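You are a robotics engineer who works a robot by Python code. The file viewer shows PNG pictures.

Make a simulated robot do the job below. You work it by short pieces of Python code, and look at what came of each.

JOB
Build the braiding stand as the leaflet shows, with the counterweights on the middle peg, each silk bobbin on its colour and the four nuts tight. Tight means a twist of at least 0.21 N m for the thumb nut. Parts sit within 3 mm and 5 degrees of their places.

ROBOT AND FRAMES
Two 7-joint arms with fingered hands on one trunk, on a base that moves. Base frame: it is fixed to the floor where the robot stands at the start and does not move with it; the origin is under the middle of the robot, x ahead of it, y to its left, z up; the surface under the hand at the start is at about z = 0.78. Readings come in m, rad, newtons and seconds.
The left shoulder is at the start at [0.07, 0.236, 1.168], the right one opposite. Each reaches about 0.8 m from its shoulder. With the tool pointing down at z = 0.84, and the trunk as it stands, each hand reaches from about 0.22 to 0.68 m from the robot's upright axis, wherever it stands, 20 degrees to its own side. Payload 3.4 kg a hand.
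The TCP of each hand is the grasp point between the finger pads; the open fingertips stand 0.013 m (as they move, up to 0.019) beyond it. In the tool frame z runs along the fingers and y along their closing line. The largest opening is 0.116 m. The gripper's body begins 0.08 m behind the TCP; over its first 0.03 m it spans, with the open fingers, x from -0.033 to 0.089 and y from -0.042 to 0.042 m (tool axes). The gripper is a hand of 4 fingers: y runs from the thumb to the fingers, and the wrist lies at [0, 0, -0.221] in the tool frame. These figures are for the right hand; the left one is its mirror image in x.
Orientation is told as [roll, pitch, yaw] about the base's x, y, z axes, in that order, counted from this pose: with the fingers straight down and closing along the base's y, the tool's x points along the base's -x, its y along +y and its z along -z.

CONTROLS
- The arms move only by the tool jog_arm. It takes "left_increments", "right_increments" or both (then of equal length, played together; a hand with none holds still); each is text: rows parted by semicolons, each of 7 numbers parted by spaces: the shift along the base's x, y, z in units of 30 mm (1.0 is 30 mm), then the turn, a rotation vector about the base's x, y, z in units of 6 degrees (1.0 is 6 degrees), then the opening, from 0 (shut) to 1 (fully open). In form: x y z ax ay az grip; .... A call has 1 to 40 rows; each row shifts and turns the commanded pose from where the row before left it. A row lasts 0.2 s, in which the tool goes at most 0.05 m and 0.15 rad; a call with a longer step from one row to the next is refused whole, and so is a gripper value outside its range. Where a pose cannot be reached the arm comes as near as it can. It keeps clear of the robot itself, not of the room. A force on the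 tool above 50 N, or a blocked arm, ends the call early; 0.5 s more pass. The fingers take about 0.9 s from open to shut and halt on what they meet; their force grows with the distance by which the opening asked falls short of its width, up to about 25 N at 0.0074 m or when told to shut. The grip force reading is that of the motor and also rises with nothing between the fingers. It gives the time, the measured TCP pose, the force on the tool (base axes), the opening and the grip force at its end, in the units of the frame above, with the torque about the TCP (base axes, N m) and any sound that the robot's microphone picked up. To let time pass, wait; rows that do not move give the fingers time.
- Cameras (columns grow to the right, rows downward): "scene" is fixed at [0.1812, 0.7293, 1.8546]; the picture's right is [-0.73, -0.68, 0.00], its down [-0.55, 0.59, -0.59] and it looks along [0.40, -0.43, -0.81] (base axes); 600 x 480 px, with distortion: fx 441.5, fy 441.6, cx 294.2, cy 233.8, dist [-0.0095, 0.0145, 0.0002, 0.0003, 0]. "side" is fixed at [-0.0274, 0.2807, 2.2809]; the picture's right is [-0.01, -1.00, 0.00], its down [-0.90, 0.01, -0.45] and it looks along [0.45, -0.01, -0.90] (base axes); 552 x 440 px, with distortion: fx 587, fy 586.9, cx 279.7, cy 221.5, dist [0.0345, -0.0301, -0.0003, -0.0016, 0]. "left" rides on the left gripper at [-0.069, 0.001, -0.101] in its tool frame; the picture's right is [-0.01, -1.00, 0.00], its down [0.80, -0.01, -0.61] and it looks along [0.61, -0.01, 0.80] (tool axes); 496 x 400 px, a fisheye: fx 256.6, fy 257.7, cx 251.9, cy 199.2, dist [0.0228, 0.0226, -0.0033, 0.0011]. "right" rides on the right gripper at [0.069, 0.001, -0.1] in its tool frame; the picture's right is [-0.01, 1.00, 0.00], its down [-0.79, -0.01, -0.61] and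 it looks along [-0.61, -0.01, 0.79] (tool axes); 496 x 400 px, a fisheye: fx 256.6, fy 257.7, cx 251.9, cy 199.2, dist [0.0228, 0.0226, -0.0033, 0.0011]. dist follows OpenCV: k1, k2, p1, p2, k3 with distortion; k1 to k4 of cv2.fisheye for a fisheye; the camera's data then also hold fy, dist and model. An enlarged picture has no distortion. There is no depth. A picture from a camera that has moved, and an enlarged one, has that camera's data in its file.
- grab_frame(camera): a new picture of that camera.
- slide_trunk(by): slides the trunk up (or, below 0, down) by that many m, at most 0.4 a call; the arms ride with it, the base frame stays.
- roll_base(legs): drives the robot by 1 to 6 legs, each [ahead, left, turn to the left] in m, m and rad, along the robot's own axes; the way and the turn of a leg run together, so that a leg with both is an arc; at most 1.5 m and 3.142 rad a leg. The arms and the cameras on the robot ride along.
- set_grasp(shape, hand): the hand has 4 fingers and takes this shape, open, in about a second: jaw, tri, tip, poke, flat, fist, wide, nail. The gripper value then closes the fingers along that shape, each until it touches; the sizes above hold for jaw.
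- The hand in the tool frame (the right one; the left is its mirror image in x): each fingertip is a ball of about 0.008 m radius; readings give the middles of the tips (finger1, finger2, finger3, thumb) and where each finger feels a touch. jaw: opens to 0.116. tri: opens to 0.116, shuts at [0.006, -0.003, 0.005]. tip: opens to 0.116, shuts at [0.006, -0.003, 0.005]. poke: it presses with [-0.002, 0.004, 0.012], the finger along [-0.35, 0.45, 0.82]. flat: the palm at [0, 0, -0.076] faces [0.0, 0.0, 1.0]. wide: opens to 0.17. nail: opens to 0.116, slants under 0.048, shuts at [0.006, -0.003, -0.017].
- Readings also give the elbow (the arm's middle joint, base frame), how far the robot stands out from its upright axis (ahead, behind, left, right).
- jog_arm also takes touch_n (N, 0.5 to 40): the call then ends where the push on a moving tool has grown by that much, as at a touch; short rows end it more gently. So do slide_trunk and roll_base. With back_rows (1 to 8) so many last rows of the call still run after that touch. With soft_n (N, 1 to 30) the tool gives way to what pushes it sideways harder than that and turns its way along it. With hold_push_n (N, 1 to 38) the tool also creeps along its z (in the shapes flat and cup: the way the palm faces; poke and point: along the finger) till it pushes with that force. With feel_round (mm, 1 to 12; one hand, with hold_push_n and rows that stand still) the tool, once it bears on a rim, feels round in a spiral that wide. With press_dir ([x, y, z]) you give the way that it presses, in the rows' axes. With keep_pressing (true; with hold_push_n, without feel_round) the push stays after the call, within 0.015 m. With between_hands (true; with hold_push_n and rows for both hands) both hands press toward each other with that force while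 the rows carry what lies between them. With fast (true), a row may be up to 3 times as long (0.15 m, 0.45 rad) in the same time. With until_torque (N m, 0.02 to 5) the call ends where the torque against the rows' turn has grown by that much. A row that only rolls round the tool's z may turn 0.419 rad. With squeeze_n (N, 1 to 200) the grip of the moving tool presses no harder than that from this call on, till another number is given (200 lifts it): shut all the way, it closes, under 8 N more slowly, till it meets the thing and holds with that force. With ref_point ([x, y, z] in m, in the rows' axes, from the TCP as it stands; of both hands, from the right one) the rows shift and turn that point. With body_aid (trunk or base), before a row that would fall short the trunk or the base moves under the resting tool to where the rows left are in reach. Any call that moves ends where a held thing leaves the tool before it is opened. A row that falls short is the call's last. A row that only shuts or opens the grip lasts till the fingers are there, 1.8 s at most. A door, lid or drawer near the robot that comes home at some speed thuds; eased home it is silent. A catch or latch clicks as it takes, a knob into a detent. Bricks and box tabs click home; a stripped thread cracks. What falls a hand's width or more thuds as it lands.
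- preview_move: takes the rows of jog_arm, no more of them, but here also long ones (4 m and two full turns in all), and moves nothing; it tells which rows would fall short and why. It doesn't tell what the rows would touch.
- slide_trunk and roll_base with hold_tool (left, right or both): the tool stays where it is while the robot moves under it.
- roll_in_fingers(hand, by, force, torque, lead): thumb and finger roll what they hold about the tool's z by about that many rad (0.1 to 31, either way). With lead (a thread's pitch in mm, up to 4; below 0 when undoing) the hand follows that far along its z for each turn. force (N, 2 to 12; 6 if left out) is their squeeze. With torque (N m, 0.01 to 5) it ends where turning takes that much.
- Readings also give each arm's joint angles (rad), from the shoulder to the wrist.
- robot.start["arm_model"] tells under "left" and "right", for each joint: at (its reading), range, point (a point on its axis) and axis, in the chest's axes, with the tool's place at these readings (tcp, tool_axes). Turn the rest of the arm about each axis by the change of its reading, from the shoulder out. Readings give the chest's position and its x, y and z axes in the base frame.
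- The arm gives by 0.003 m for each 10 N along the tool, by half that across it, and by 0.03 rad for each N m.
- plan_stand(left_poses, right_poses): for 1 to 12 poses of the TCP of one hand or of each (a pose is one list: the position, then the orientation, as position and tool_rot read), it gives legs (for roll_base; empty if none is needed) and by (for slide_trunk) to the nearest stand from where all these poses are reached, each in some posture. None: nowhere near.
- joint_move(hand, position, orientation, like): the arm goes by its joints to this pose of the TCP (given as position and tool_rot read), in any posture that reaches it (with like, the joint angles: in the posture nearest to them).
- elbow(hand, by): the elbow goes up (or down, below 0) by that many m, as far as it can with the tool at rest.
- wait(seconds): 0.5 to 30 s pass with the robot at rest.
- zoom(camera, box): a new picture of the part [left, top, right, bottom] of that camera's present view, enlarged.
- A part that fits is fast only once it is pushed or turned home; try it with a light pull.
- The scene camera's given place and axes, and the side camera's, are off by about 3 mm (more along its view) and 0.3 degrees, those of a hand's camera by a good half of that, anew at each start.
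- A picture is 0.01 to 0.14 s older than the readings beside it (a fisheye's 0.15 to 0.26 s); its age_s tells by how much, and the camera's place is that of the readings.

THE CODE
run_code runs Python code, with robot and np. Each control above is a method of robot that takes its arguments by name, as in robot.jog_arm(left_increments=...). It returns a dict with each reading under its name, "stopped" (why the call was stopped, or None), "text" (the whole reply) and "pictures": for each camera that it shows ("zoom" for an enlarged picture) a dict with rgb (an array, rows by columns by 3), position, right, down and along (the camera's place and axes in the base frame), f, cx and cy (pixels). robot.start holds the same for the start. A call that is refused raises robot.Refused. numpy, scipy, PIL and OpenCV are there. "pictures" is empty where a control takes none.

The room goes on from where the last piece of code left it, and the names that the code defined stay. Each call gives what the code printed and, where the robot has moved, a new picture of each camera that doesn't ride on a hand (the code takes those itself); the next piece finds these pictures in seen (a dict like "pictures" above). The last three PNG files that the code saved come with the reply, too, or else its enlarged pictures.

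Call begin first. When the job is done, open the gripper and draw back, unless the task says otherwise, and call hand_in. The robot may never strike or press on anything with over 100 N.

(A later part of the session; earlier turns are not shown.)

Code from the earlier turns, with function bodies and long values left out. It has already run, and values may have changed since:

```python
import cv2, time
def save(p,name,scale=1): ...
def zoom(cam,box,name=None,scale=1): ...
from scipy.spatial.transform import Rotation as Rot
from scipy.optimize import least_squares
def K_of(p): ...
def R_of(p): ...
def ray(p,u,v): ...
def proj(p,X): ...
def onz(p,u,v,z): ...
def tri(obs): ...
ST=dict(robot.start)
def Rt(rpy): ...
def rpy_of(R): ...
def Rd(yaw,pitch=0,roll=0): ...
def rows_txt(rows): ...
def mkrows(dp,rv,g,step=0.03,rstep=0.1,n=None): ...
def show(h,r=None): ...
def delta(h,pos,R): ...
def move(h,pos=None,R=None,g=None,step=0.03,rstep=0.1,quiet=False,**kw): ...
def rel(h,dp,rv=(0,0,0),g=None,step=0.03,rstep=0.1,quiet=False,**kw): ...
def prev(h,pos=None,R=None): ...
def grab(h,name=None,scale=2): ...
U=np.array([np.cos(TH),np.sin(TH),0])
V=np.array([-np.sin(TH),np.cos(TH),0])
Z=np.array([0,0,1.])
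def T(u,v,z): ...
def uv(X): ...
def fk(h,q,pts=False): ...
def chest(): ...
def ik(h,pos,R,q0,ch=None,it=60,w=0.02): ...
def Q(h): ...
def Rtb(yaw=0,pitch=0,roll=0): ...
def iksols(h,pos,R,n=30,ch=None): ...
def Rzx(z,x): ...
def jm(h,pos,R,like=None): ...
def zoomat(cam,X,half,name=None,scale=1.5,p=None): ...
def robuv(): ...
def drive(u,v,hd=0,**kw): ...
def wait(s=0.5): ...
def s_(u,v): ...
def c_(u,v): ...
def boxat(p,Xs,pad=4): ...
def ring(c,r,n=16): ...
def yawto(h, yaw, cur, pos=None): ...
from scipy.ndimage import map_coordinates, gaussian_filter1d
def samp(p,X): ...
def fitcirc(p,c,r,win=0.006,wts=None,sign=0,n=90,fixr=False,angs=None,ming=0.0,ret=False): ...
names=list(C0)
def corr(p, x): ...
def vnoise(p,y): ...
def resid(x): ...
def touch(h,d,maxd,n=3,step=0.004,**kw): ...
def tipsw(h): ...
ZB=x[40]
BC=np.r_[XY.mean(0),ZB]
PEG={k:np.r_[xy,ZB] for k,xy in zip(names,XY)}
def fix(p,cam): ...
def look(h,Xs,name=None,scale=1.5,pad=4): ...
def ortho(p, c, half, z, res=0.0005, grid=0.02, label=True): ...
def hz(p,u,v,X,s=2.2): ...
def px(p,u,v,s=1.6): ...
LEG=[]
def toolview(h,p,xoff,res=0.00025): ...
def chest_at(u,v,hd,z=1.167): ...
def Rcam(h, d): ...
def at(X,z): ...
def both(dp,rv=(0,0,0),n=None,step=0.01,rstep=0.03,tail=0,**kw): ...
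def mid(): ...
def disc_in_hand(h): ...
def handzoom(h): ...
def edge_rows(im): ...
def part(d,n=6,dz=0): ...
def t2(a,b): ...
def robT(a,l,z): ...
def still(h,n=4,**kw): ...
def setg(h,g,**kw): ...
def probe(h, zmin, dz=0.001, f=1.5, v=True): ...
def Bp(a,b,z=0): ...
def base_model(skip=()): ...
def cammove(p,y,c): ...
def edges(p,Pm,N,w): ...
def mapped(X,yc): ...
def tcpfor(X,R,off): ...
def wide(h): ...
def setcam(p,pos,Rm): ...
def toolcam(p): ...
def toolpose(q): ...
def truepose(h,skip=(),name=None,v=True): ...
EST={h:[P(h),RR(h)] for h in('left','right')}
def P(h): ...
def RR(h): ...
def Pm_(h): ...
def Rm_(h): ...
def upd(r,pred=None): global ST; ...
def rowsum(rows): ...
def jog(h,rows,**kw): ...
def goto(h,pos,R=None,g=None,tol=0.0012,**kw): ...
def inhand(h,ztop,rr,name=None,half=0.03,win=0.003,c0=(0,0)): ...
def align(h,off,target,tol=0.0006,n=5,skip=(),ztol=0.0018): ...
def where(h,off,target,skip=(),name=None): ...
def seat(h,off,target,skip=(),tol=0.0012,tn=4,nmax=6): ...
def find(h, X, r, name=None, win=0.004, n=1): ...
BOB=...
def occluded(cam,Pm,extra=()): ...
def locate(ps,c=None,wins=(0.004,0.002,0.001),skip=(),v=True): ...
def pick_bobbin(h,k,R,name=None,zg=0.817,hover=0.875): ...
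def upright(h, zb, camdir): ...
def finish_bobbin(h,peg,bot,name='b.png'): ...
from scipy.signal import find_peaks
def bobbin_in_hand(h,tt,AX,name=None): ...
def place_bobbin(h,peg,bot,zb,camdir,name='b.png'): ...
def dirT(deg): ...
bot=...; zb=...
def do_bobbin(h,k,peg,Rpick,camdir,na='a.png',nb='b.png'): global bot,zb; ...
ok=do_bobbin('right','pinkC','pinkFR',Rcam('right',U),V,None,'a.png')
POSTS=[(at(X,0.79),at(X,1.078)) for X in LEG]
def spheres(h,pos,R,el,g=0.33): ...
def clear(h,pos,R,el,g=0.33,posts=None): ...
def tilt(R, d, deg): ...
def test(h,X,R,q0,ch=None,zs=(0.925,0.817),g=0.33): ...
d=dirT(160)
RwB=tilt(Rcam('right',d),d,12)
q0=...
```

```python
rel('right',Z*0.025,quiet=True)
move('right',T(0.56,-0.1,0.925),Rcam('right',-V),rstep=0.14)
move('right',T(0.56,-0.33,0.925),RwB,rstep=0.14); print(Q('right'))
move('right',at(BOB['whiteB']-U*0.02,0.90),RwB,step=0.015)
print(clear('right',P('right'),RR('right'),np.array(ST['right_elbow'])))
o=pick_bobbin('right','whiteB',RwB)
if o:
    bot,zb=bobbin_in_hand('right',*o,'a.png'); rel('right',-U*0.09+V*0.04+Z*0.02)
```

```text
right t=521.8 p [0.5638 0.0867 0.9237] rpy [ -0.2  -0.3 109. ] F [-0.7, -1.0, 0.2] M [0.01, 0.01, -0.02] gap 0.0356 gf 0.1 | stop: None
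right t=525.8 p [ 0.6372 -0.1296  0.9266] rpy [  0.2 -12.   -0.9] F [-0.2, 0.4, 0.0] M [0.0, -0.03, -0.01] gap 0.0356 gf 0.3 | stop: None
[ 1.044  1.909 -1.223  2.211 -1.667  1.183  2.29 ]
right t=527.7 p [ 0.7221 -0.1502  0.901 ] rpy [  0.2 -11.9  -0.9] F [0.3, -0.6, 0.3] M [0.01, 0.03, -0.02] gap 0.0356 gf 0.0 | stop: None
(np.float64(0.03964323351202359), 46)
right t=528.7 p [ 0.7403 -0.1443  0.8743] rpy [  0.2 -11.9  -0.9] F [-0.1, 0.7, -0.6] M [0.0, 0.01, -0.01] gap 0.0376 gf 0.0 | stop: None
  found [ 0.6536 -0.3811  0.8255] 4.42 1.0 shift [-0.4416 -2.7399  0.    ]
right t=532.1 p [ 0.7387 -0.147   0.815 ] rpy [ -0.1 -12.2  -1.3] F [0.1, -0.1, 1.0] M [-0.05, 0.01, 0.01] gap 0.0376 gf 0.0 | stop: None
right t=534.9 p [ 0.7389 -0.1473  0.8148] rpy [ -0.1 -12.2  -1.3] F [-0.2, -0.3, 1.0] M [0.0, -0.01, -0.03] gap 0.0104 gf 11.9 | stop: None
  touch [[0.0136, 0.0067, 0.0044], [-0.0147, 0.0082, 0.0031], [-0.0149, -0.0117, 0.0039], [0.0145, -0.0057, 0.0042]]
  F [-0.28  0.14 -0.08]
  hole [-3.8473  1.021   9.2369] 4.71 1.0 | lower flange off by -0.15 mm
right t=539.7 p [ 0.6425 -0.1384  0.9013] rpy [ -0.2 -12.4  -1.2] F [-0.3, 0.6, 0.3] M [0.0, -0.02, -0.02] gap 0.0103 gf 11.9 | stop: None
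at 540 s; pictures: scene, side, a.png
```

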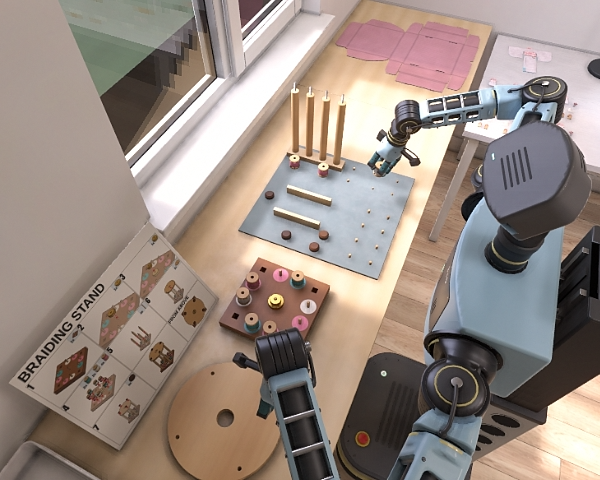

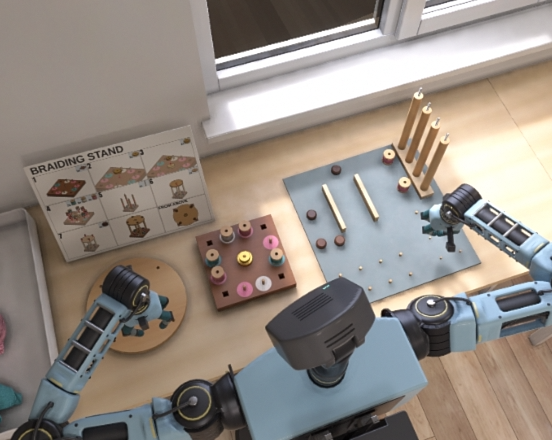

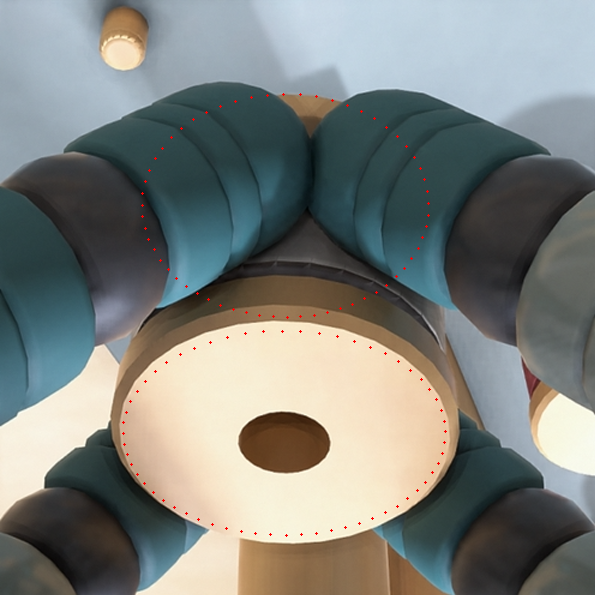

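```python
def frame_of(n):
    zb=n/np.linalg.norm(n); xb=np.array([1.,0,0]); xb-=zb*(xb@zb); xb/=np.linalg.norm(xb); return np.stack([xb,np.cross(zb,xb),zb],1)
def circle3d(q,c,n,radii,wins,nprior=0.1):
    c=np.array(c,float); n=np.array(n,float); n0=n.copy()
    for w in wins:
        B=frame_of(n); a=np.linspace(0,2*np.pi,120,endpoint=False); D=np.stack([np.cos(a),np.sin(a),0*a],1)@B.T; obs=[]
        for r_ in radii:
            rs=np.linspace(-w,w,41); v,ok=samp(q,c+D[:,None,:]*(r_+rs)[None,:,None]); g=np.linalg.norm(gaussian_filter1d(v,max(1,0.00012/(rs[1]-rs[0])),axis=1,order=1,mode='nearest'),axis=2)
            # innermost strong edge
            ks=[]
            for gi in g:
                pk=find_peaks(gi,height=0.35*gi.max())[0]; ks.append(pk[0] if len(pk) else -1)
            ks=np.array(ks); good=ok.all(1)&(ks>0)
            E=c+D[good]*(r_+rs[ks[good]])[:,None]; obs.append((r_,E-q['position']))
        def f(x):
            nn=n+B[:,0]*x[3]+B[:,1]*x[4]; nn/=np.linalg.norm(nn); cc=c+x[:3]; o=[]
            for r_,d in obs:
                X=q['position']+d*(((cc-q['position'])@nn)/(d@nn))[:,None]; o.append((np.linalg.norm(X-cc,axis=1)-r_)/0.0001)
            return np.concatenate(o)
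        so=least_squares(f,np.zeros(5),loss='cauchy',x_scale=[.001,.001,.001,.02,.02]); x=so.x
        n=n+B[:,0]*x[3]+B[:,1]*x[4]; n/=np.linalg.norm(n); c=c+x[:3]
    return c,n,np.mean(np.abs(so.fun)<1.5)
def bobbin_pose(h,tt,AX,name=None):
    B=frame_of(AX); f=toolcam(fix(grab(h),h)); q=toolcam(fix(zoom(h,boxat(f,np.vstack([tt+ring([0,0,0],0.026)@B.T,tt-B[:,2]*0.036+ring([0,0,0],0.022)@B.T]))),h))
    qb=setcam(q,B.T@q['position'],B.T@R_of(q).T); oh=fitcirc(qb,B.T@tt,0.0044,0.003)
    c=qb['position']+(oh[0]-qb['position'])*0.00445/oh[1]
    c,n,fr=circle3d(q,B@c,B[:,2],[0.00447,0.016],[0.0012,0.0008,0.0005,0.0004])
    print('  top',c*1000,'axis',n,'was',B[:,2],'change %.1f deg'%np.degrees(np.arccos(n@B[:,2])),'fit',round(fr,2))
    if name:
        im=cv2.resize(q['rgb'],None,fx=1.5,fy=1.5,interpolation=cv2.INTER_CUBIC); B=frame_of(n)
        for dz,r_ in[(0,0.016),(-0.035,0.017),(-0.005,0.017)]:
            for a in proj(q,c+ring([0,0,dz],r_,60)@B.T): cv2.circle(im,(int((a[0]+.5)*1.5),int((a[1]+.5)*1.5)),1,(255,0,0),-1)
        save(im,name)
    return c,n
c,n=bobbin_pose('right',*o,'a.png')
look('side',ring(P('right'),0.05),'b.png'); look('scene',ring(P('right'),0.05),'c.png')
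```

```text
top [ -3.847   -1.0442 -10.5539] axis [-0.1578 -0.0277 -0.9871] was [-0.209  -0.0003 -0.9779] change 3.4 deg fit 0.98
at 540 s; pictures: a.png, b.png, c.png
```

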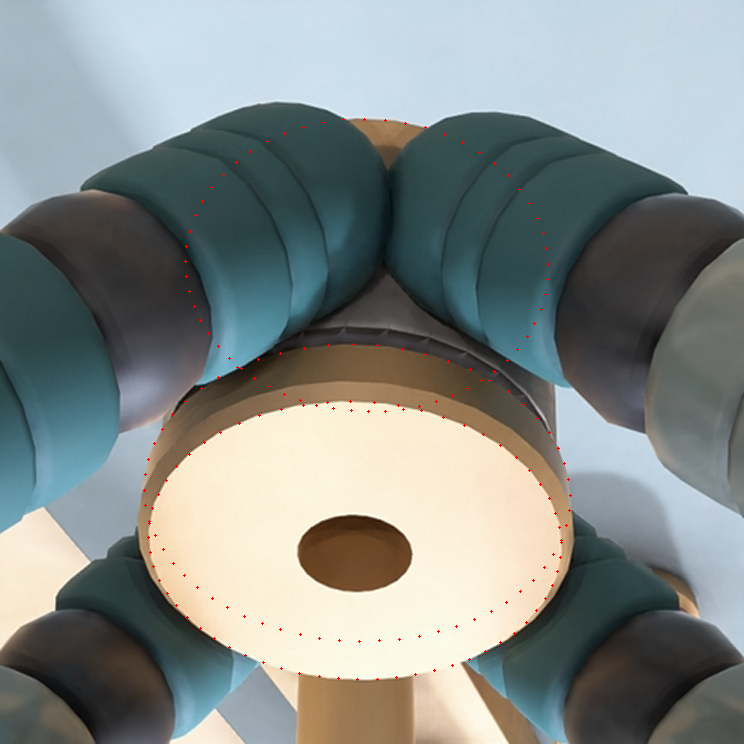

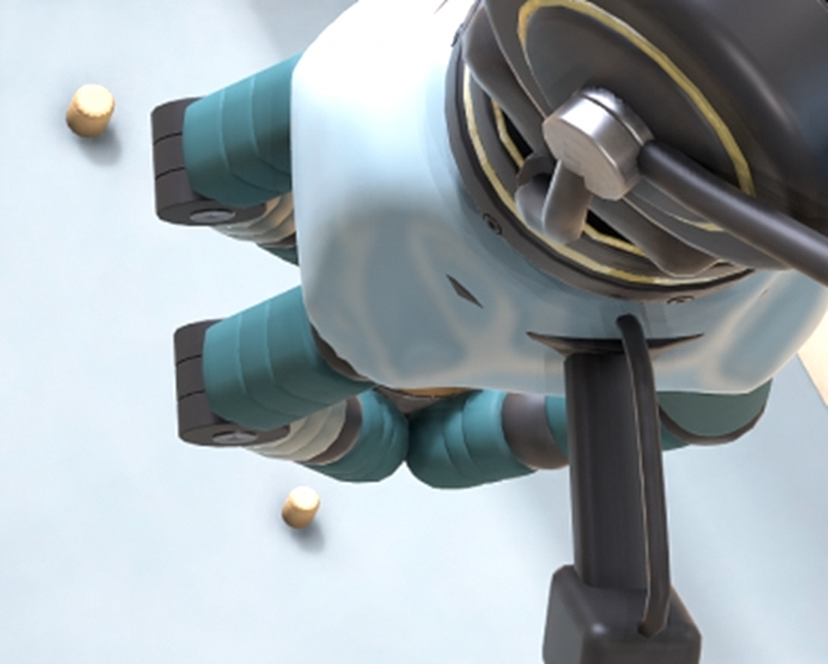

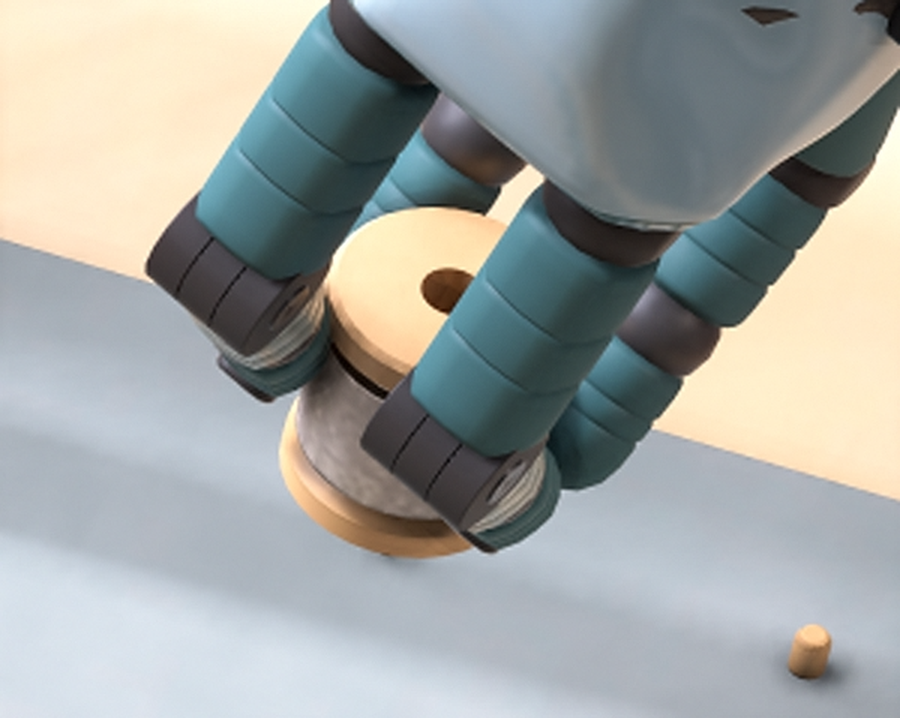

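```python
R=upright('right',n,-V)
move('right',T(0.56,-0.1,0.92),R,step=0.02,rstep=0.12)
c,n=bobbin_pose('right',c,n)
print(place_bobbin('right','whiteN',c-0.036*n,n,-V,'a.png'))
```

```text
right t=543.4 p [0.5609 0.0893 0.919 ] rpy [ -1.7  -9.3 109.3] F [-0.3, 0.1, -0.3] M [0.0, -0.02, -0.03] gap 0.0101 gf 12.0 | stop: None
  top [ -3.8045  -0.9993 -10.5353] axis [-0.1482 -0.0215 -0.9887] was [-0.1578 -0.0277 -0.9871] change 0.7 deg fit 0.95
right t=547.1 p [0.5265 0.3136 0.8942] rpy [ -1.4  -8.6 109.1] F [0.4, 0.0, 0.3] M [0.04, 0.01, -0.02] gap 0.0101 gf 12.7 | stop: None
right t=548.1 p [0.5249 0.3145 0.8655] rpy [ -1.3  -8.5 109.2] F [-0.2, -0.5, 0.2] M [0.02, -0.03, -0.02] gap 0.0101 gf 12.0 | stop: None
  locate: n 416 inl 376 y [-0.49  0.54  0.44  0.46  3.13  0.3 ]
  err (u,v,z) mm [-0.58  0.61 -1.24] rpy [ -1.18  -8.66 109.15]
  err (u,v,z) mm [-0.24 -0.97 -1.41] rpy [ -1.33  -8.61 109.14]
  err (u,v,z) mm [-0.34 -1.4  -1.02] rpy [ -1.22  -8.6  109.14]
  err (u,v,z) mm [ 0.24  1.2  -0.66] rpy [ -1.29  -8.6  109.12]
  err (u,v,z) mm [ 0.7  -0.23 -0.87] rpy [ -1.38  -8.67 109.17]
  err (u,v,z) mm [-0.24 -1.16 -0.3 ] rpy [ -1.37  -8.64 109.17]
False
at 554 s; pictures: scene, side, 709_zoom.png, 713_zoom.png, 717_zoom.png
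```

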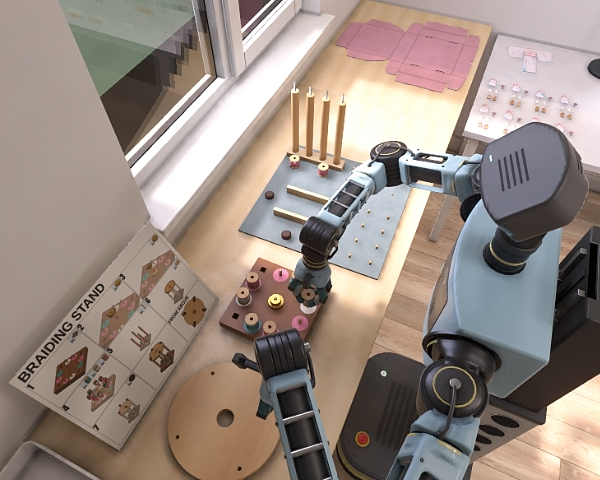

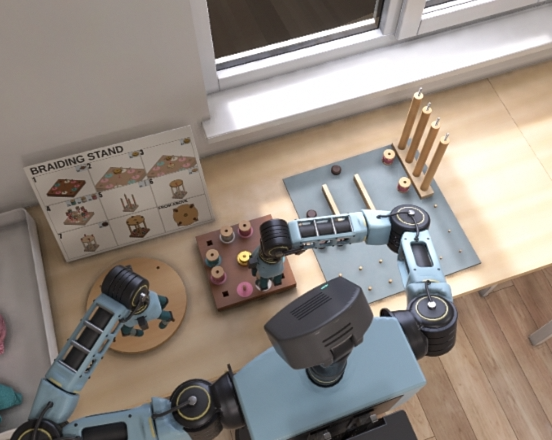

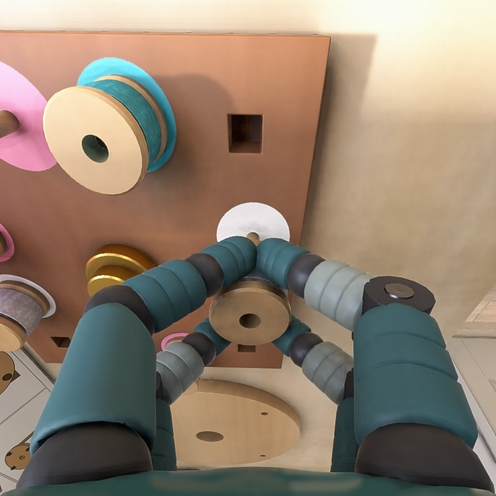

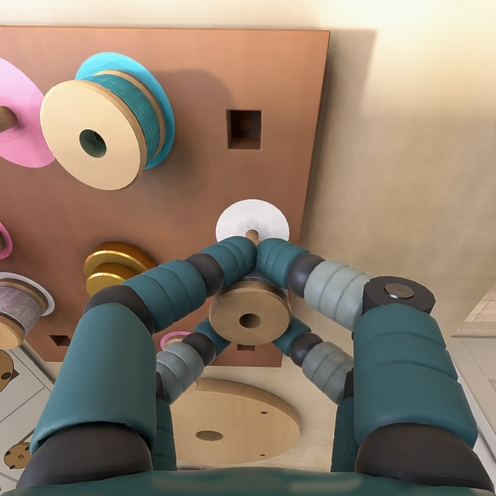

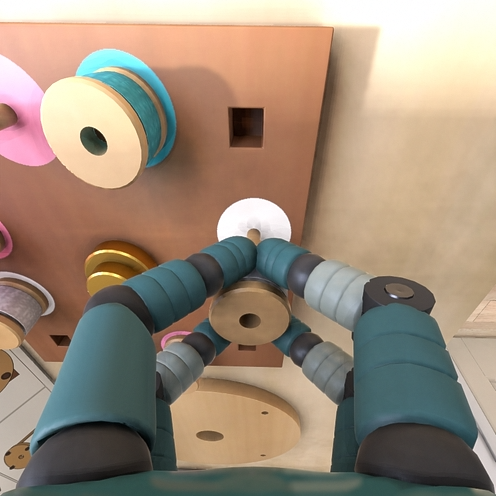

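```python
def align(h,off,target,tol=0.0007,n=8,skip=(),ztol=0.0025,gain=0.6):
    for i in range(n):
        wait(0.8); tp,Rm,_,_=truepose(h,skip,v=(i==0)); EST[h]=[tp,Rm]
        e=np.array(target)-(tp+Rm@off); print('  err (u,v,z) mm',np.round(uv(e)*1000,2))
        if np.linalg.norm(e[:2])<tol and abs(e[2])<ztol: return True
        if np.linalg.norm(e)>0.008: print('  too large'); return False
        if i<n-1: rel(h,e*[1,1,1 if abs(e[2])>ztol else 0]*(gain if np.linalg.norm(e)<0.002 else 0.85),quiet=True)
    return False
def insert_bobbin(h,peg,bot,name):
    X=PEG[peg]
    if not align(h,bot,at(X,0.840)): return False
    touch(h,-Z,0.012,4,0.002); F=still(h); e=where(h,bot,X); print('  F',F)
    if e[2]>0.0235 or F[2]>2: grab(h,name); return False
    return finish_bobbin(h,peg,bot,name)
c,n=bobbin_pose('right',c,n)
print(insert_bobbin('right','whiteN',c-0.036*n,'a.png'))
```

```text
top [ -3.6423  -1.0414 -10.6314] axis [-0.1392 -0.0186 -0.9901] was [-0.1482 -0.0215 -0.9887] change 0.5 deg fit 0.95
  locate: n 413 inl 365 y [ 0.15  0.14 -0.87  1.06 -0.45 -0.05]
  err (u,v,z) mm [-0.41 -1.28 -0.36]
  err (u,v,z) mm [ 0.05 -0.48  0.19]
right t=557.4 p [0.5239 0.3138 0.8539] rpy [ -1.4  -8.6 109. ] F [0.0, 0.7, -0.5] M [-0.03, 0.04, 0.01] gap 0.0101 gf 11.8 | stop: None
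  off (u,v,z) mm [ 0.3   0.07 20.31]
  F [ 0.05  0.26 -0.09]
  off (u,v,z) mm [ 0.31  0.06 20.31]
  F [-0.63  0.2   0.12]
  off (u,v,z) mm [-0.45  0.41 -0.53]
  F [-0.03  0.64  3.23]
right t=564.7 p [0.5239 0.3134 0.8968] rpy [ -1.4  -8.7 109.2] F [-0.3, 0.2, 0.5] M [0.0, 0.04, 0.01] gap 0.0365 gf 0.1 | stop: None
True
at 565 s; pictures: scene, side, a.png
```

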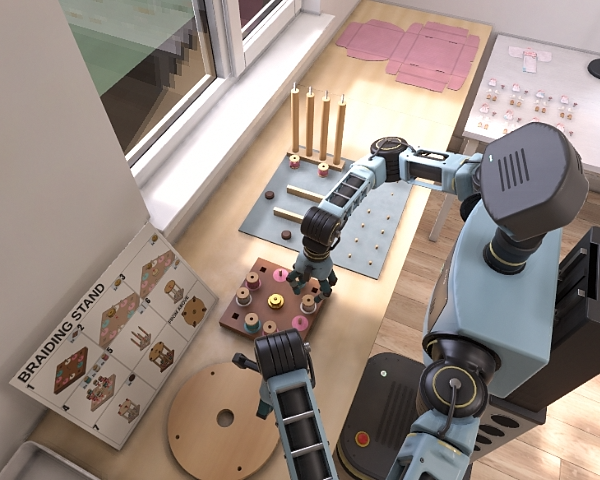

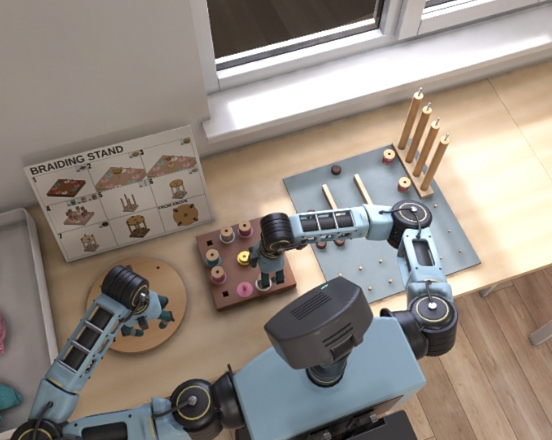

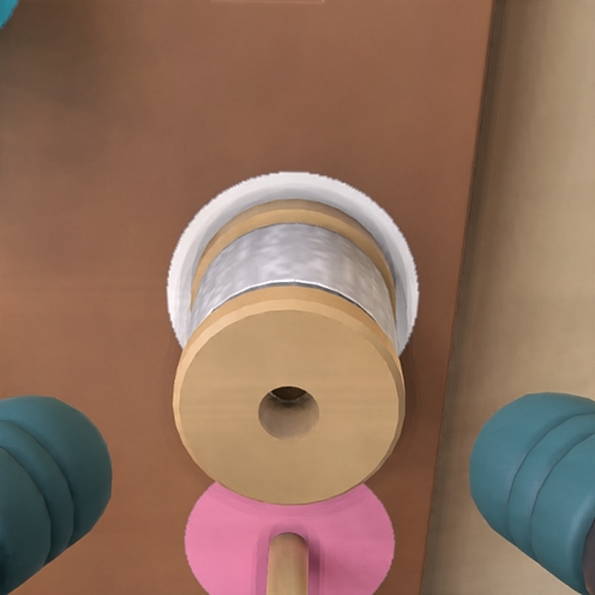

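```python
rel('right',Z*0.05,quiet=True)
move('right',T(0.58,0.0,0.95),Rcam('right',U),rstep=0.14)
drive(0.18,0.12,20); drive(0.185,-0.05,20)
RpB=tilt(Rcam('right',V),V,16)
move('right',T(0.70,-0.25,0.93),Rcam('right',dirT(45)),rstep=0.14)
move('right',at(BOB['pinkB']+V*0.04,0.90),RpB,rstep=0.14); print(Q('right'),uv(ST['right_elbow']))
print(clear('right',P('right'),RR('right'),np.array(ST['right_elbow'])))
test('right',BOB['pinkB'],RpB,Q('right'),zs=(0.875,0.815)); test('right',BOB['pinkA'],RpB,Q('right'),zs=(0.875,0.815))
wait(); find('right',BOB['pinkB'],0.0044,'a.png'); grab('right','b.png',1.5)
```

```text
right t=569.0 p [0.5488 0.1886 0.9499] rpy [  -0.1    0.3 -161.3] F [0.4, -0.6, -0.1] M [0.02, 0.01, -0.02] gap 0.0365 gf 0.0 | stop: None
robot [ 0.178   0.1181 20.3622] None
robot [ 0.1842 -0.0469 20.4195] None
right t=576.3 p [ 0.7415 -0.0091  0.9317] rpy [  -0.2   -0.1 -116. ] F [0.1, 0.6, -0.5] M [0.01, 0.03, -0.01] gap 0.0365 gf 0.1 | stop: None
right t=578.2 p [ 0.8082 -0.0508  0.9018] rpy [ -0.2 -16.  -71.1] F [-0.6, -0.3, 0.5] M [0.03, -0.01, 0.01] gap 0.0365 gf 0.0 | stop: None
[ 1.194  1.276 -1.281  1.731 -1.883  1.717 -2.353] [ 0.515  -0.4475  1.1325]
(np.float64(0.05117419449199316), 51)
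right 0.875 [ 1.14  1.33 -1.31  1.69 -1.9   1.61 -2.43] 0.0001 elbow [ 0.5021 -0.4608  1.1356] clear 0.014 (11)
right 0.815 [ 1.05  1.28 -1.37  1.61 -1.95  1.46 -2.4 ] 0.0001 elbow [ 0.5087 -0.4522  1.1193] clear 0.014 (11)
right 0.875 [ 1.25  0.97 -1.3   1.06 -1.98  1.6  -2.71] 0.0003 elbow [ 0.5642 -0.3856  1.1182] clear 0.015 (0)
right 0.815 [ 1.15  0.91 -1.32  0.96 -1.99  1.47 -2.71] 0.0003 elbow [ 0.5664 -0.3718  1.0967] clear 0.015 (0)
  found [ 0.7494 -0.3497  0.8255] 4.4 1.0 shift [0.2508 1.0924 0.    ]
at 579 s; pictures: scene, side, a.png, b.png
```

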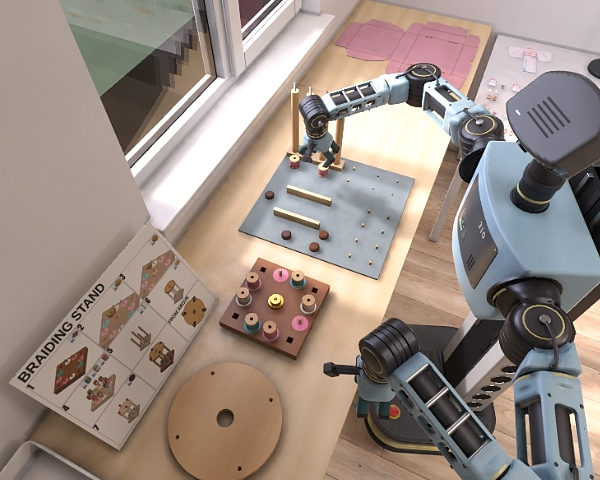

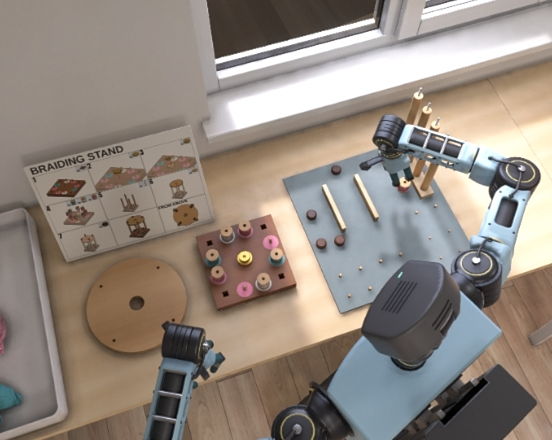

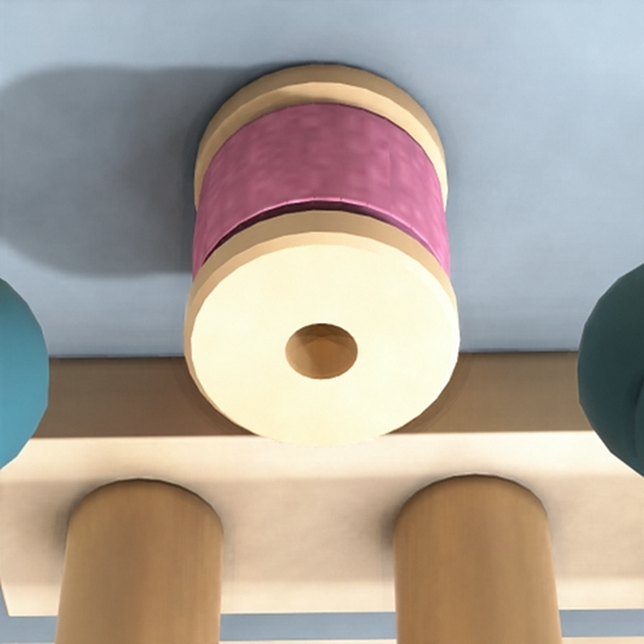

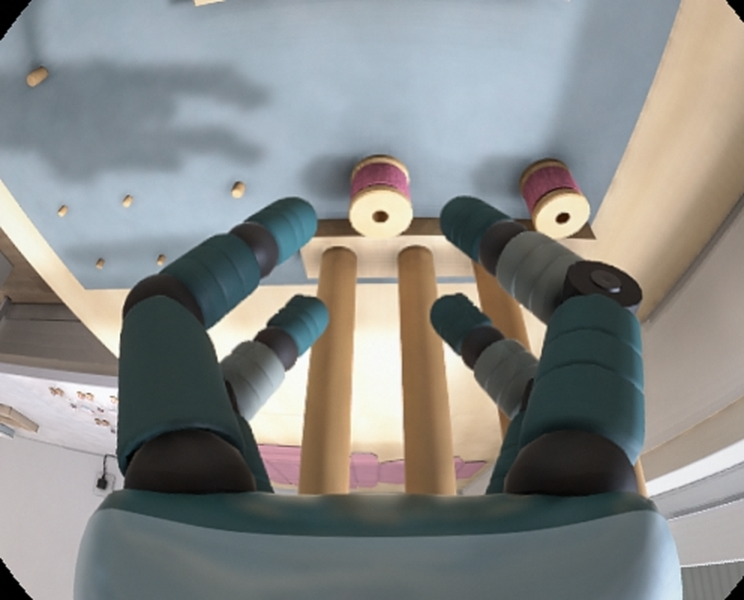

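```python
BOB['pinkB']=T(0.7492,-0.3505,0.8255)
o=pick_bobbin('right','pinkB',RpB,zg=0.8155,hover=0.865)
if o:
    rel('right',V*0.08+Z*0.02-U*0.03,step=0.015)
    c,n=bobbin_pose('right',*o,'a.png')
```

```text
right t=579.7 p [ 0.8218 -0.0857  0.8655] rpy [ -0.2 -16.  -71.2] F [0.0, 0.1, 0.1] M [-0.01, -0.01, -0.01] gap 0.0382 gf 0.0 | stop: None
  found [ 0.7483 -0.3513  0.8255] 4.41 1.0 shift [-0.908  -0.7874  0.    ]
right t=582.6 p [ 0.8221 -0.0871  0.8149] rpy [ -0.2 -16.  -71.2] F [1.3, -0.5, -1.2] M [-0.06, 0.0, -0.02] gap 0.0382 gf 0.1 | stop: None
right t=585.5 p [ 0.8221 -0.0871  0.8149] rpy [ -0.2 -16.  -71.2] F [0.7, 0.1, 0.1] M [-0.01, -0.01, 0.0] gap 0.0124 gf 12.0 | stop: None
  touch [[0.0143, 0.0089, 0.0038], [-0.0139, 0.0075, 0.0016], [-0.014, -0.0091, 0.0025], [0.0151, -0.0081, 0.0038]]
  F [ 0.11 -0.24 -0.32]
right t=590.3 p [ 0.7665 -0.0192  0.9017] rpy [ -0.1 -16.  -71.2] F [-0.5, -0.5, -0.4] M [0.02, 0.0, -0.01] gap 0.0124 gf 11.4 | stop: None
  top [ -1.5208  -0.8325 -11.9372] axis [-0.1223 -0.0317 -0.992 ] was [-0.2759 -0.0009 -0.9612] change 9.2 deg fit 0.99
at 590 s; pictures: scene, side, a.png
```

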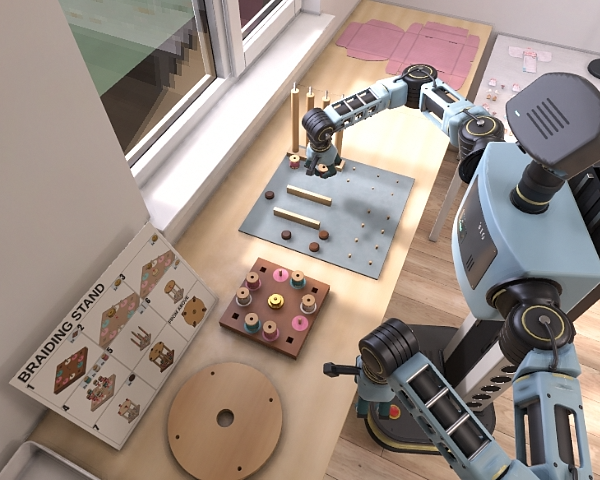

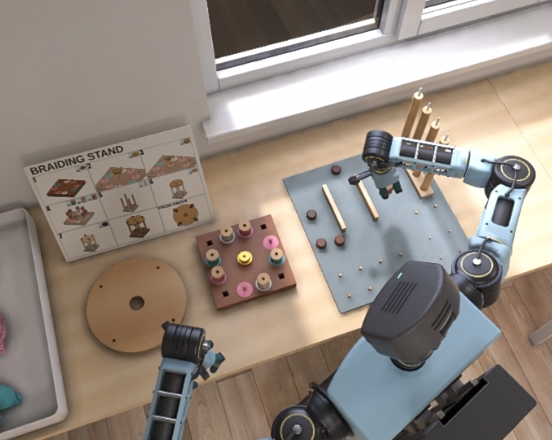

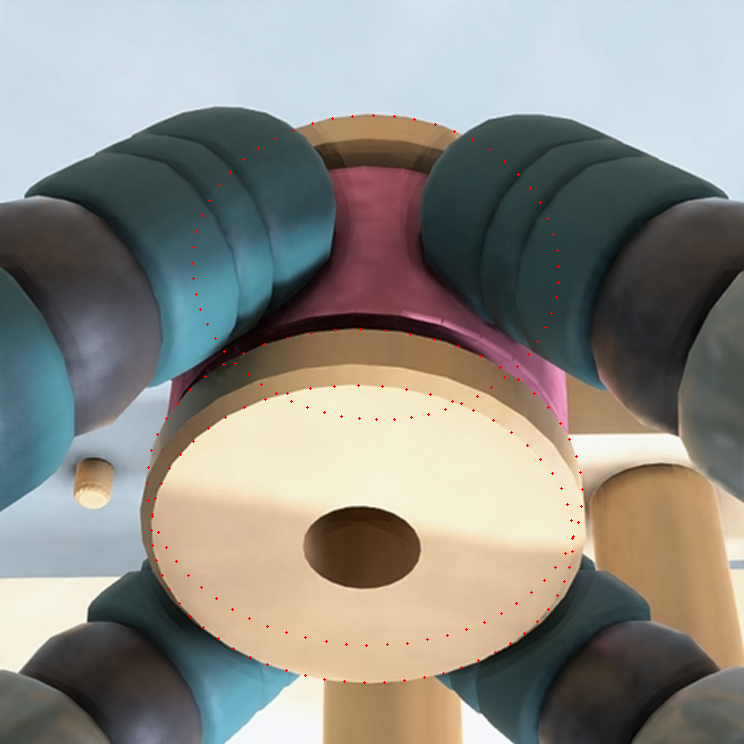

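```python
def carry_place(h,peg,c,n,camdir,name):
    X=PEG[peg]; R=upright(h,n,camdir)
    move(h,tcpfor(at(X,0.872),R,c-0.036*n),R,step=0.02,rstep=0.12)
    c,n=bobbin_pose(h,c,n); R=upright(h,n,camdir); bot=c-0.036*n
    goto(h,tcpfor(at(X,0.841),R,bot),R,step=0.01)
    c,n=bobbin_pose(h,c,n); bot=c-0.036*n
    return insert_bobbin(h,peg,bot,name)
print(carry_place('right','pinkR',c,n,U,'a.png'))
```

```text
right t=594.5 p [0.6464 0.2975 0.8971] rpy [  -1.3   -7.2 -160.8] F [-0.3, 0.8, -0.5] M [0.0, 0.05, 0.0] gap 0.0124 gf 11.5 | stop: None
  top [ -1.3104  -0.8917 -11.9924] axis [-0.111  -0.033  -0.9933] was [-0.1223 -0.0317 -0.992 ] change 0.7 deg fit 0.99
right t=595.9 p [0.644 0.298 0.864] rpy [  -1.7   -6.5 -160.8] F [-0.2, 0.2, -1.0] M [0.01, -0.05, -0.01] gap 0.0123 gf 12.2 | stop: None
  top [ -1.2646  -0.8812 -11.9992] axis [-0.1076 -0.0335 -0.9936] was [-0.111  -0.033  -0.9933] change 0.2 deg fit 0.98
  locate: n 345 inl 319 y [-0.32 -0.74  1.11 -0.88  1.11 -0.54]
  err (u,v,z) mm [ 0.37 -1.08 -0.53]
  err (u,v,z) mm [-0.5  -0.08 -0.19]
right t=600.0 p [0.6446 0.2972 0.8532] rpy [  -1.5   -6.5 -160.6] F [0.0, -1.5, 0.7] M [-0.06, 0.01, 0.01] gap 0.0123 gf 12.2 | stop: None
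  off (u,v,z) mm [ 0.28  0.83 20.02]
  F [-0.39 -1.76  0.65]
  off (u,v,z) mm [ 0.28  0.84 20.02]
  F [-0.39 -1.49  0.28]
  off (u,v,z) mm [-0.94 -0.37 -0.25]
  F [ 0.01  0.1  -0.22]
right t=607.7 p [0.644  0.2961 0.8969] rpy [  -1.6   -6.3 -160.8] F [0.4, -0.1, 0.8] M [-0.01, 0.0, -0.01] gap 0.0366 gf 0.1 | stop: None
True
at 608 s; pictures: scene, side, a.png
```

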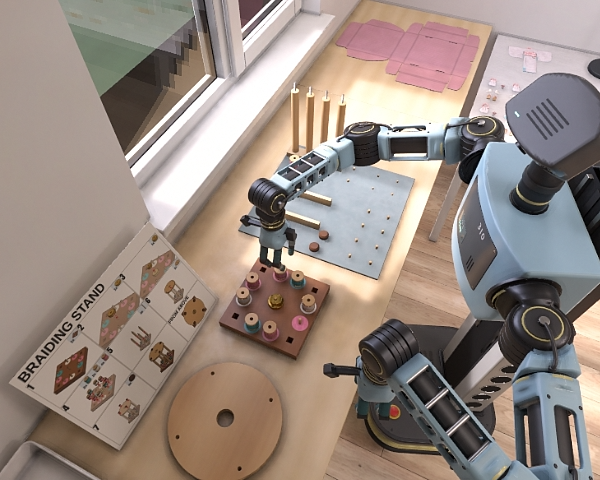

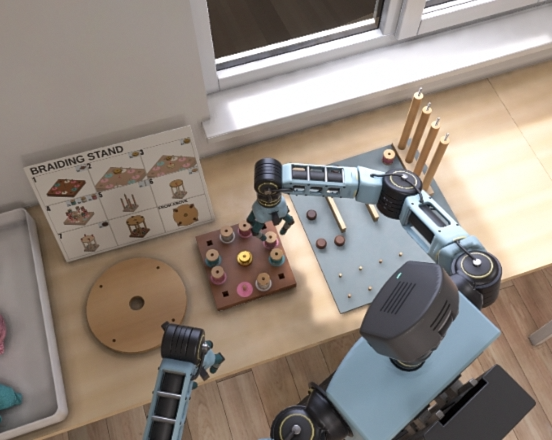

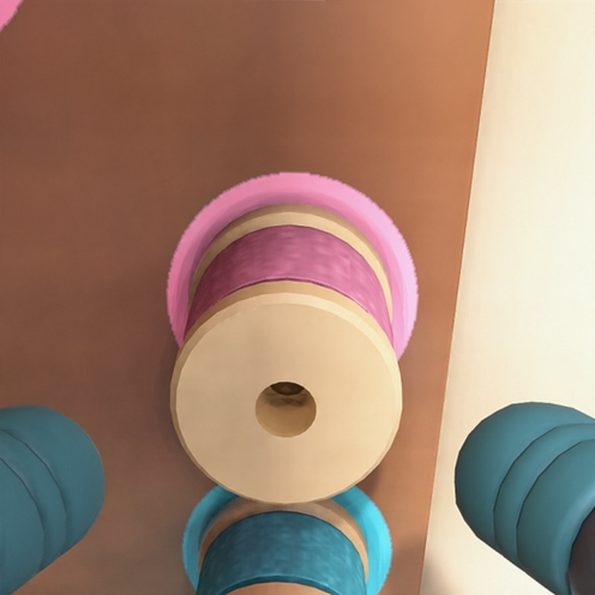

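```python
rel('right',Z*0.035,quiet=True)
move('right',T(0.76,-0.18,0.93),Rcam('right',dirT(55)),rstep=0.14)
move('right',at(BOB['pinkA']+V*0.05,0.89),RpB,rstep=0.14); print(Q('right'),uv(ST['right_elbow']))
def clear_arm(h,pos,R,el):
    w=pos+R@np.array([0,0,-0.221]); return min(np.linalg.norm(c-at(a,np.clip(c[2],a[2],b[2])))-0.012-0.045 for a,b in POSTS for c in [w+(el-w)*t for t in np.linspace(0,1,15)])
for z in (0.865,0.8155):
    q,e,el=ik('right',at(BOB['pinkA'],z),RpB,Q('right')); print(e,clear_arm('right',at(BOB['pinkA'],z),RpB,el))
o=pick_bobbin('right','pinkA',RpB,zg=0.8155,hover=0.865); print(clear_arm('right',P('right'),RR('right'),np.array(ST['right_elbow'])))
if o:
    rel('right',V*0.08+Z*0.02-U*0.03,step=0.015)
    c,n=bobbin_pose('right',*o,'a.png')
```

```text
right t=611.5 p [0.7808 0.0773 0.9299] rpy [  -0.1   -0.2 -105.9] F [-0.4, 0.5, -0.6] M [-0.01, 0.03, -0.03] gap 0.0368 gf 0.0 | stop: None
right t=613.9 p [ 0.9002 -0.0049  0.8906] rpy [ -0.4 -16.1 -70.9] F [-0.5, 0.5, -0.4] M [0.02, -0.01, -0.01] gap 0.0368 gf 0.0 | stop: None
[ 1.314  0.913 -1.342  1.114 -1.96   1.67  -2.609] [ 0.5737 -0.3662  1.1238]
0.00018462070719679912 0.0141720419323354
5.181574784793104e-05 0.017131513155111022
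right t=615.4 p [ 0.9173 -0.0517  0.866 ] rpy [  0.  -15.8 -71. ] F [1.0, 0.2, 0.3] M [-0.02, -0.01, 0.03] gap 0.0386 gf 0.1 | stop: None
  found [ 0.8514 -0.3484  0.8255] 4.39 1.0 shift [ 0.3597 -0.1628  0.    ]
right t=618.4 p [ 0.9187 -0.0539  0.816 ] rpy [  0.  -15.8 -71. ] F [-0.7, 0.7, -0.2] M [0.0, 0.01, 0.01] gap 0.0386 gf 0.1 | stop: None
right t=621.2 p [ 0.9187 -0.0536  0.8164] rpy [  0.  -15.8 -71. ] F [0.4, 0.3, 0.3] M [0.04, 0.01, -0.01] gap 0.0125 gf 8.4 | stop: None
  touch [[0.0144, 0.0091, 0.0052], [-0.0142, 0.0068, 0.0029], [-0.0136, -0.0092, 0.0013], [0.0145, -0.0078, 0.005]]
  F [ 0.01  0.08 -0.31]
0.015365592970299657
right t=626.9 p [0.8657 0.0122 0.9011] rpy [  0.1 -15.8 -71. ] F [-0.3, -0.3, 0.0] M [-0.02, -0.02, 0.0] gap 0.0121 gf 8.8 | stop: None
  top [-1.6906  0.0197 -9.1913] axis [-0.163   0.0089 -0.9866] was [-0.2746  0.     -0.9615] change 6.6 deg fit 0.96
at 627 s; pictures: scene, side, a.png
```

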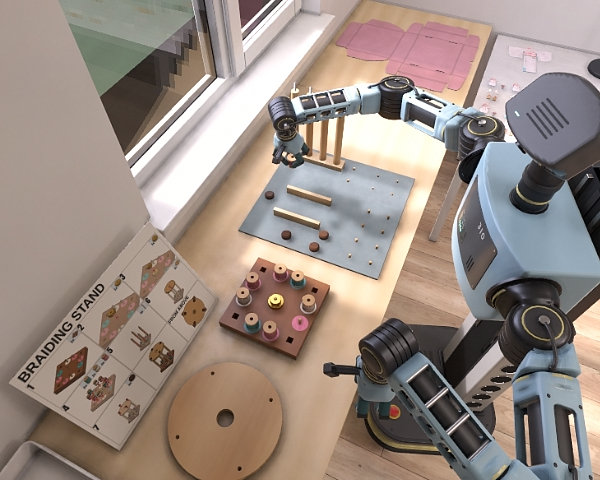

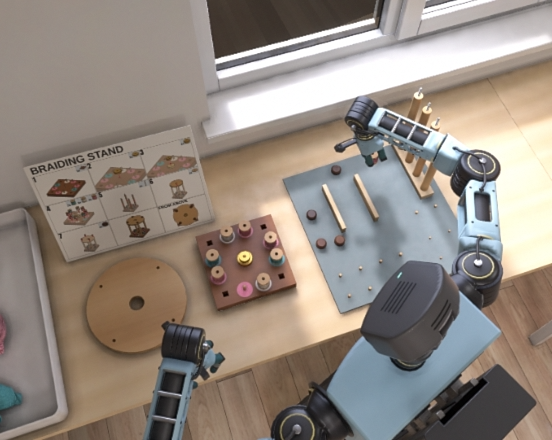

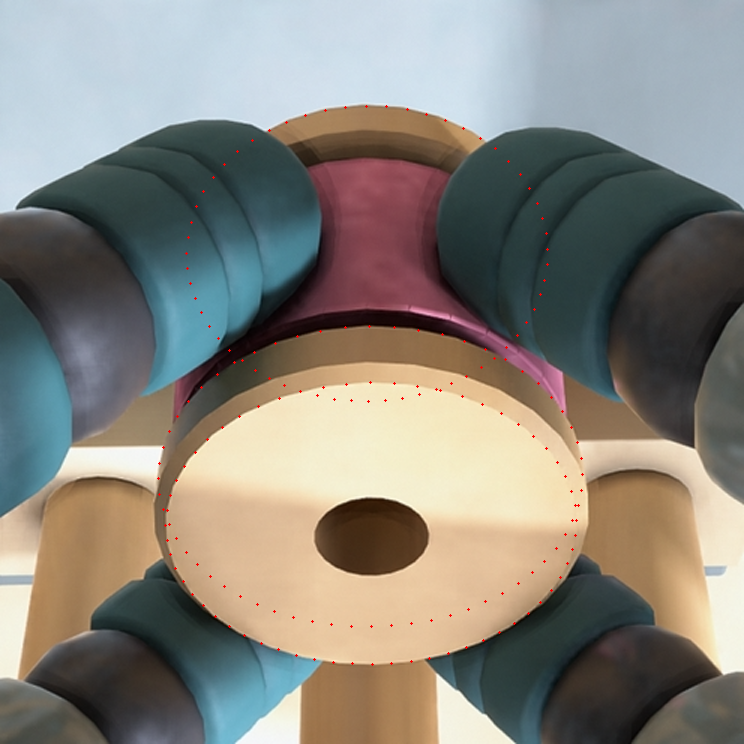

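```python
R=upright('right',n,V)
move('right',T(0.66,-0.08,0.91),R,step=0.02)
r=prev('right',at(PEG['pinkN'],0.84),R)
if 'every row' in r['text']: print(carry_place('right','pinkN',c,n,V,'a.png'))
```

```text
right t=630.2 p [0.652  0.1418 0.9093] rpy [  0.3  -9.7 -70.8] F [0.2, 0.1, 0.6] M [0.0, -0.02, 0.02] gap 0.0117 gf 10.9 | stop: None
every row is in reach
right fingertips at the last pose, as now bent (base frame): [[0.514, 0.388, 0.834], [0.525, 0.352, 0.841], [0.505, 0.346, 0.84], [0.493, 0.381, 0.833]]
right t=634.5 p [0.5126 0.3666 0.899 ] rpy [  0.2  -9.5 -70.9] F [-0.4, -0.1, -0.8] M [-0.04, 0.0, -0.01] gap 0.0112 gf 11.7 | stop: None
  top [-1.4314  0.4128 -9.3373] axis [-0.1455  0.0201 -0.9892] was [-0.163   0.0089 -0.9866] change 1.2 deg fit 0.99
right t=635.9 p [0.506  0.3678 0.868 ] rpy [  1.   -8.4 -70.9] F [-0.6, 0.3, -0.3] M [0.01, 0.0, 0.0] gap 0.0118 gf 12.6 | stop: None
  top [-1.4515  0.4311 -9.2716] axis [-0.1432  0.0179 -0.9895] was [-0.1455  0.0201 -0.9892] change 0.2 deg fit 0.98
  locate: n 282 inl 259 y [ 0.74 -0.87  1.1   2.22 -0.6  -0.29]
  err (u,v,z) mm [ 2.13 -1.53 -0.76]
  err (u,v,z) mm [ 0.6  -1.08  0.15]
  err (u,v,z) mm [-0.55  0.52 -0.46]
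  err (u,v,z) mm [ 0.09  0.77 -0.84]
  err (u,v,z) mm [ 0.33 -0.97 -1.39]
  err (u,v,z) mm [-0.27 -0.12 -1.52]
right t=646.5 p [0.5066 0.3677 0.8555] rpy [  1.   -8.4 -70.9] F [0.4, 0.1, -1.3] M [-0.01, 0.0, 0.03] gap 0.0115 gf 12.2 | stop: None
  off (u,v,z) mm [ 0.09  0.58 20.23]
  F [ 0.24 -0.65 -0.07]
  off (u,v,z) mm [ 0.06  0.57 20.14]
  F [ 0.28 -0.5  -0.2 ]
  off (u,v,z) mm [ 0.36  0.12 -0.52]
  F [-0.19 -0.99 -0.1 ]
right t=655.6 p [0.51   0.3678 0.9004] rpy [  1.   -8.4 -70.9] F [-0.7, -1.2, 0.0] M [-0.01, 0.03, 0.0] gap 0.0363 gf 0.0 | stop: None
True
at 656 s; pictures: scene, side, a.png
```

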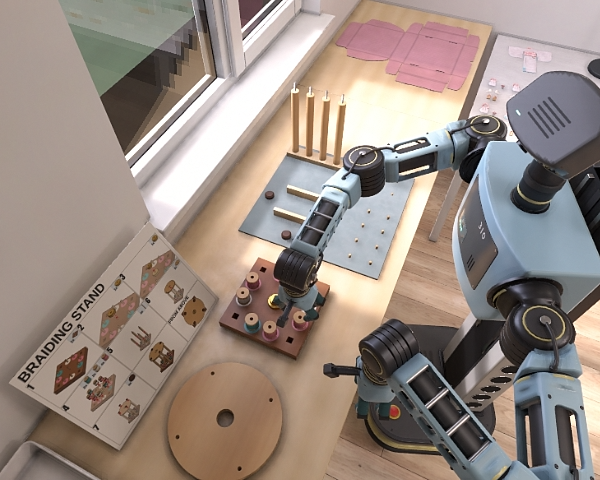

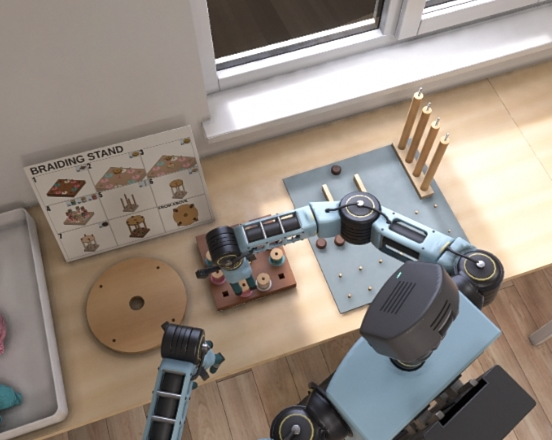

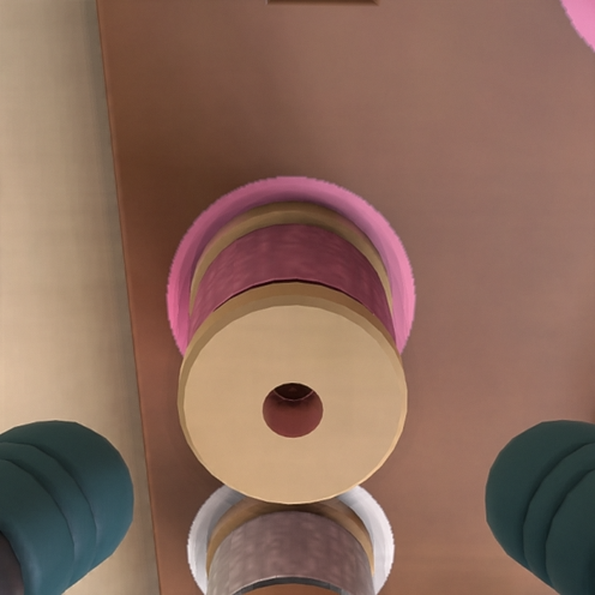

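```python
SK={'FL':(0.0778,0.0778),'FR':(0.0778,-0.0778),'NL':(-0.0778,0.0778),'NR':(-0.0778,-0.0778)}
rel('right',Z*0.03,quiet=True)
X=Bp(*SK['NR']); goto('right',at(X,0.90)-V*0.04,Rcam('right',V)); wait()
tp,Rm,qz,qf=truepose('right'); z=fix(zoom('right',boxat(qf,ring(X,0.018))),'right'); zsock=setcam(z,qz['position'],R_of(qz).T)
save(ortho(zsock,uv(X),0.012,ZB,0.00003,0.005),'a.png'); print(uv(zsock['position']),uv(X))
move('right',T(0.52,-0.2,0.97),Rcam('right',U),rstep=0.14)
a=look('side',ring(BC,0.15),'b.png',1.5); b=look('scene',ring(BC,0.15))
for pp in(a,b): locate(pp)
for k in names:
    ob=[]
    for pp in(a,b):
        o=fitcirc(pp,PEG[k]+Z*0.036,0.0044,0.003); ob.append((pp,*proj(pp,o[0])[0]))
    Xt,rs=tri(ob); print(k,np.round((uv(Xt)-uv(PEG[k]))*1000,1))
zoom('side',[118,178,152,215],'c.png',1.5)
```

```text
right t=658.3 p [0.5566 0.233  0.9011] rpy [  0.3  -0.3 -71.2] F [-0.3, 0.0, -0.5] M [0.0, -0.01, -0.02] gap 0.0363 gf 0.0 | stop: None
  locate: n 226 inl 216 y [-0.17 -0.28  0.56 -0.36  0.44 -0.06]
[0.6028 0.1078 1.0007] [0.6027 0.0776 0.8095]
right t=661.1 p [0.5606 0.0443 0.9505] rpy [  -0.1    0.  -138.4] F [-0.5, 0.5, 0.1] M [0.0, -0.01, 0.01] gap 0.0363 gf 0.0 | stop: None
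  locate: n 327 inl 327 y [ 0.28  0.01 -0.14  0.54  0.95 -0.13]
  locate: n 342 inl 342 y [ 0.16 -0.26 -0.18 -0.53 -0.63 -0.29]
pinkFR [-0.7  0.3 35.5]
whiteF [-0.5  0.1 35.4]
tealL [-0.1 -0.6 35.4]
pinkL [ 0.6 -0.6 35.5]
pinkN [-0.1  0.8 35.6]
whiteN [-0.2 -0.3 35.6]
tealR [-0.3  0.7 35.6]
pinkR [-0.2  0.3 35.6]
at 661 s; pictures: scene, side, a.png, b.png, c.png
```

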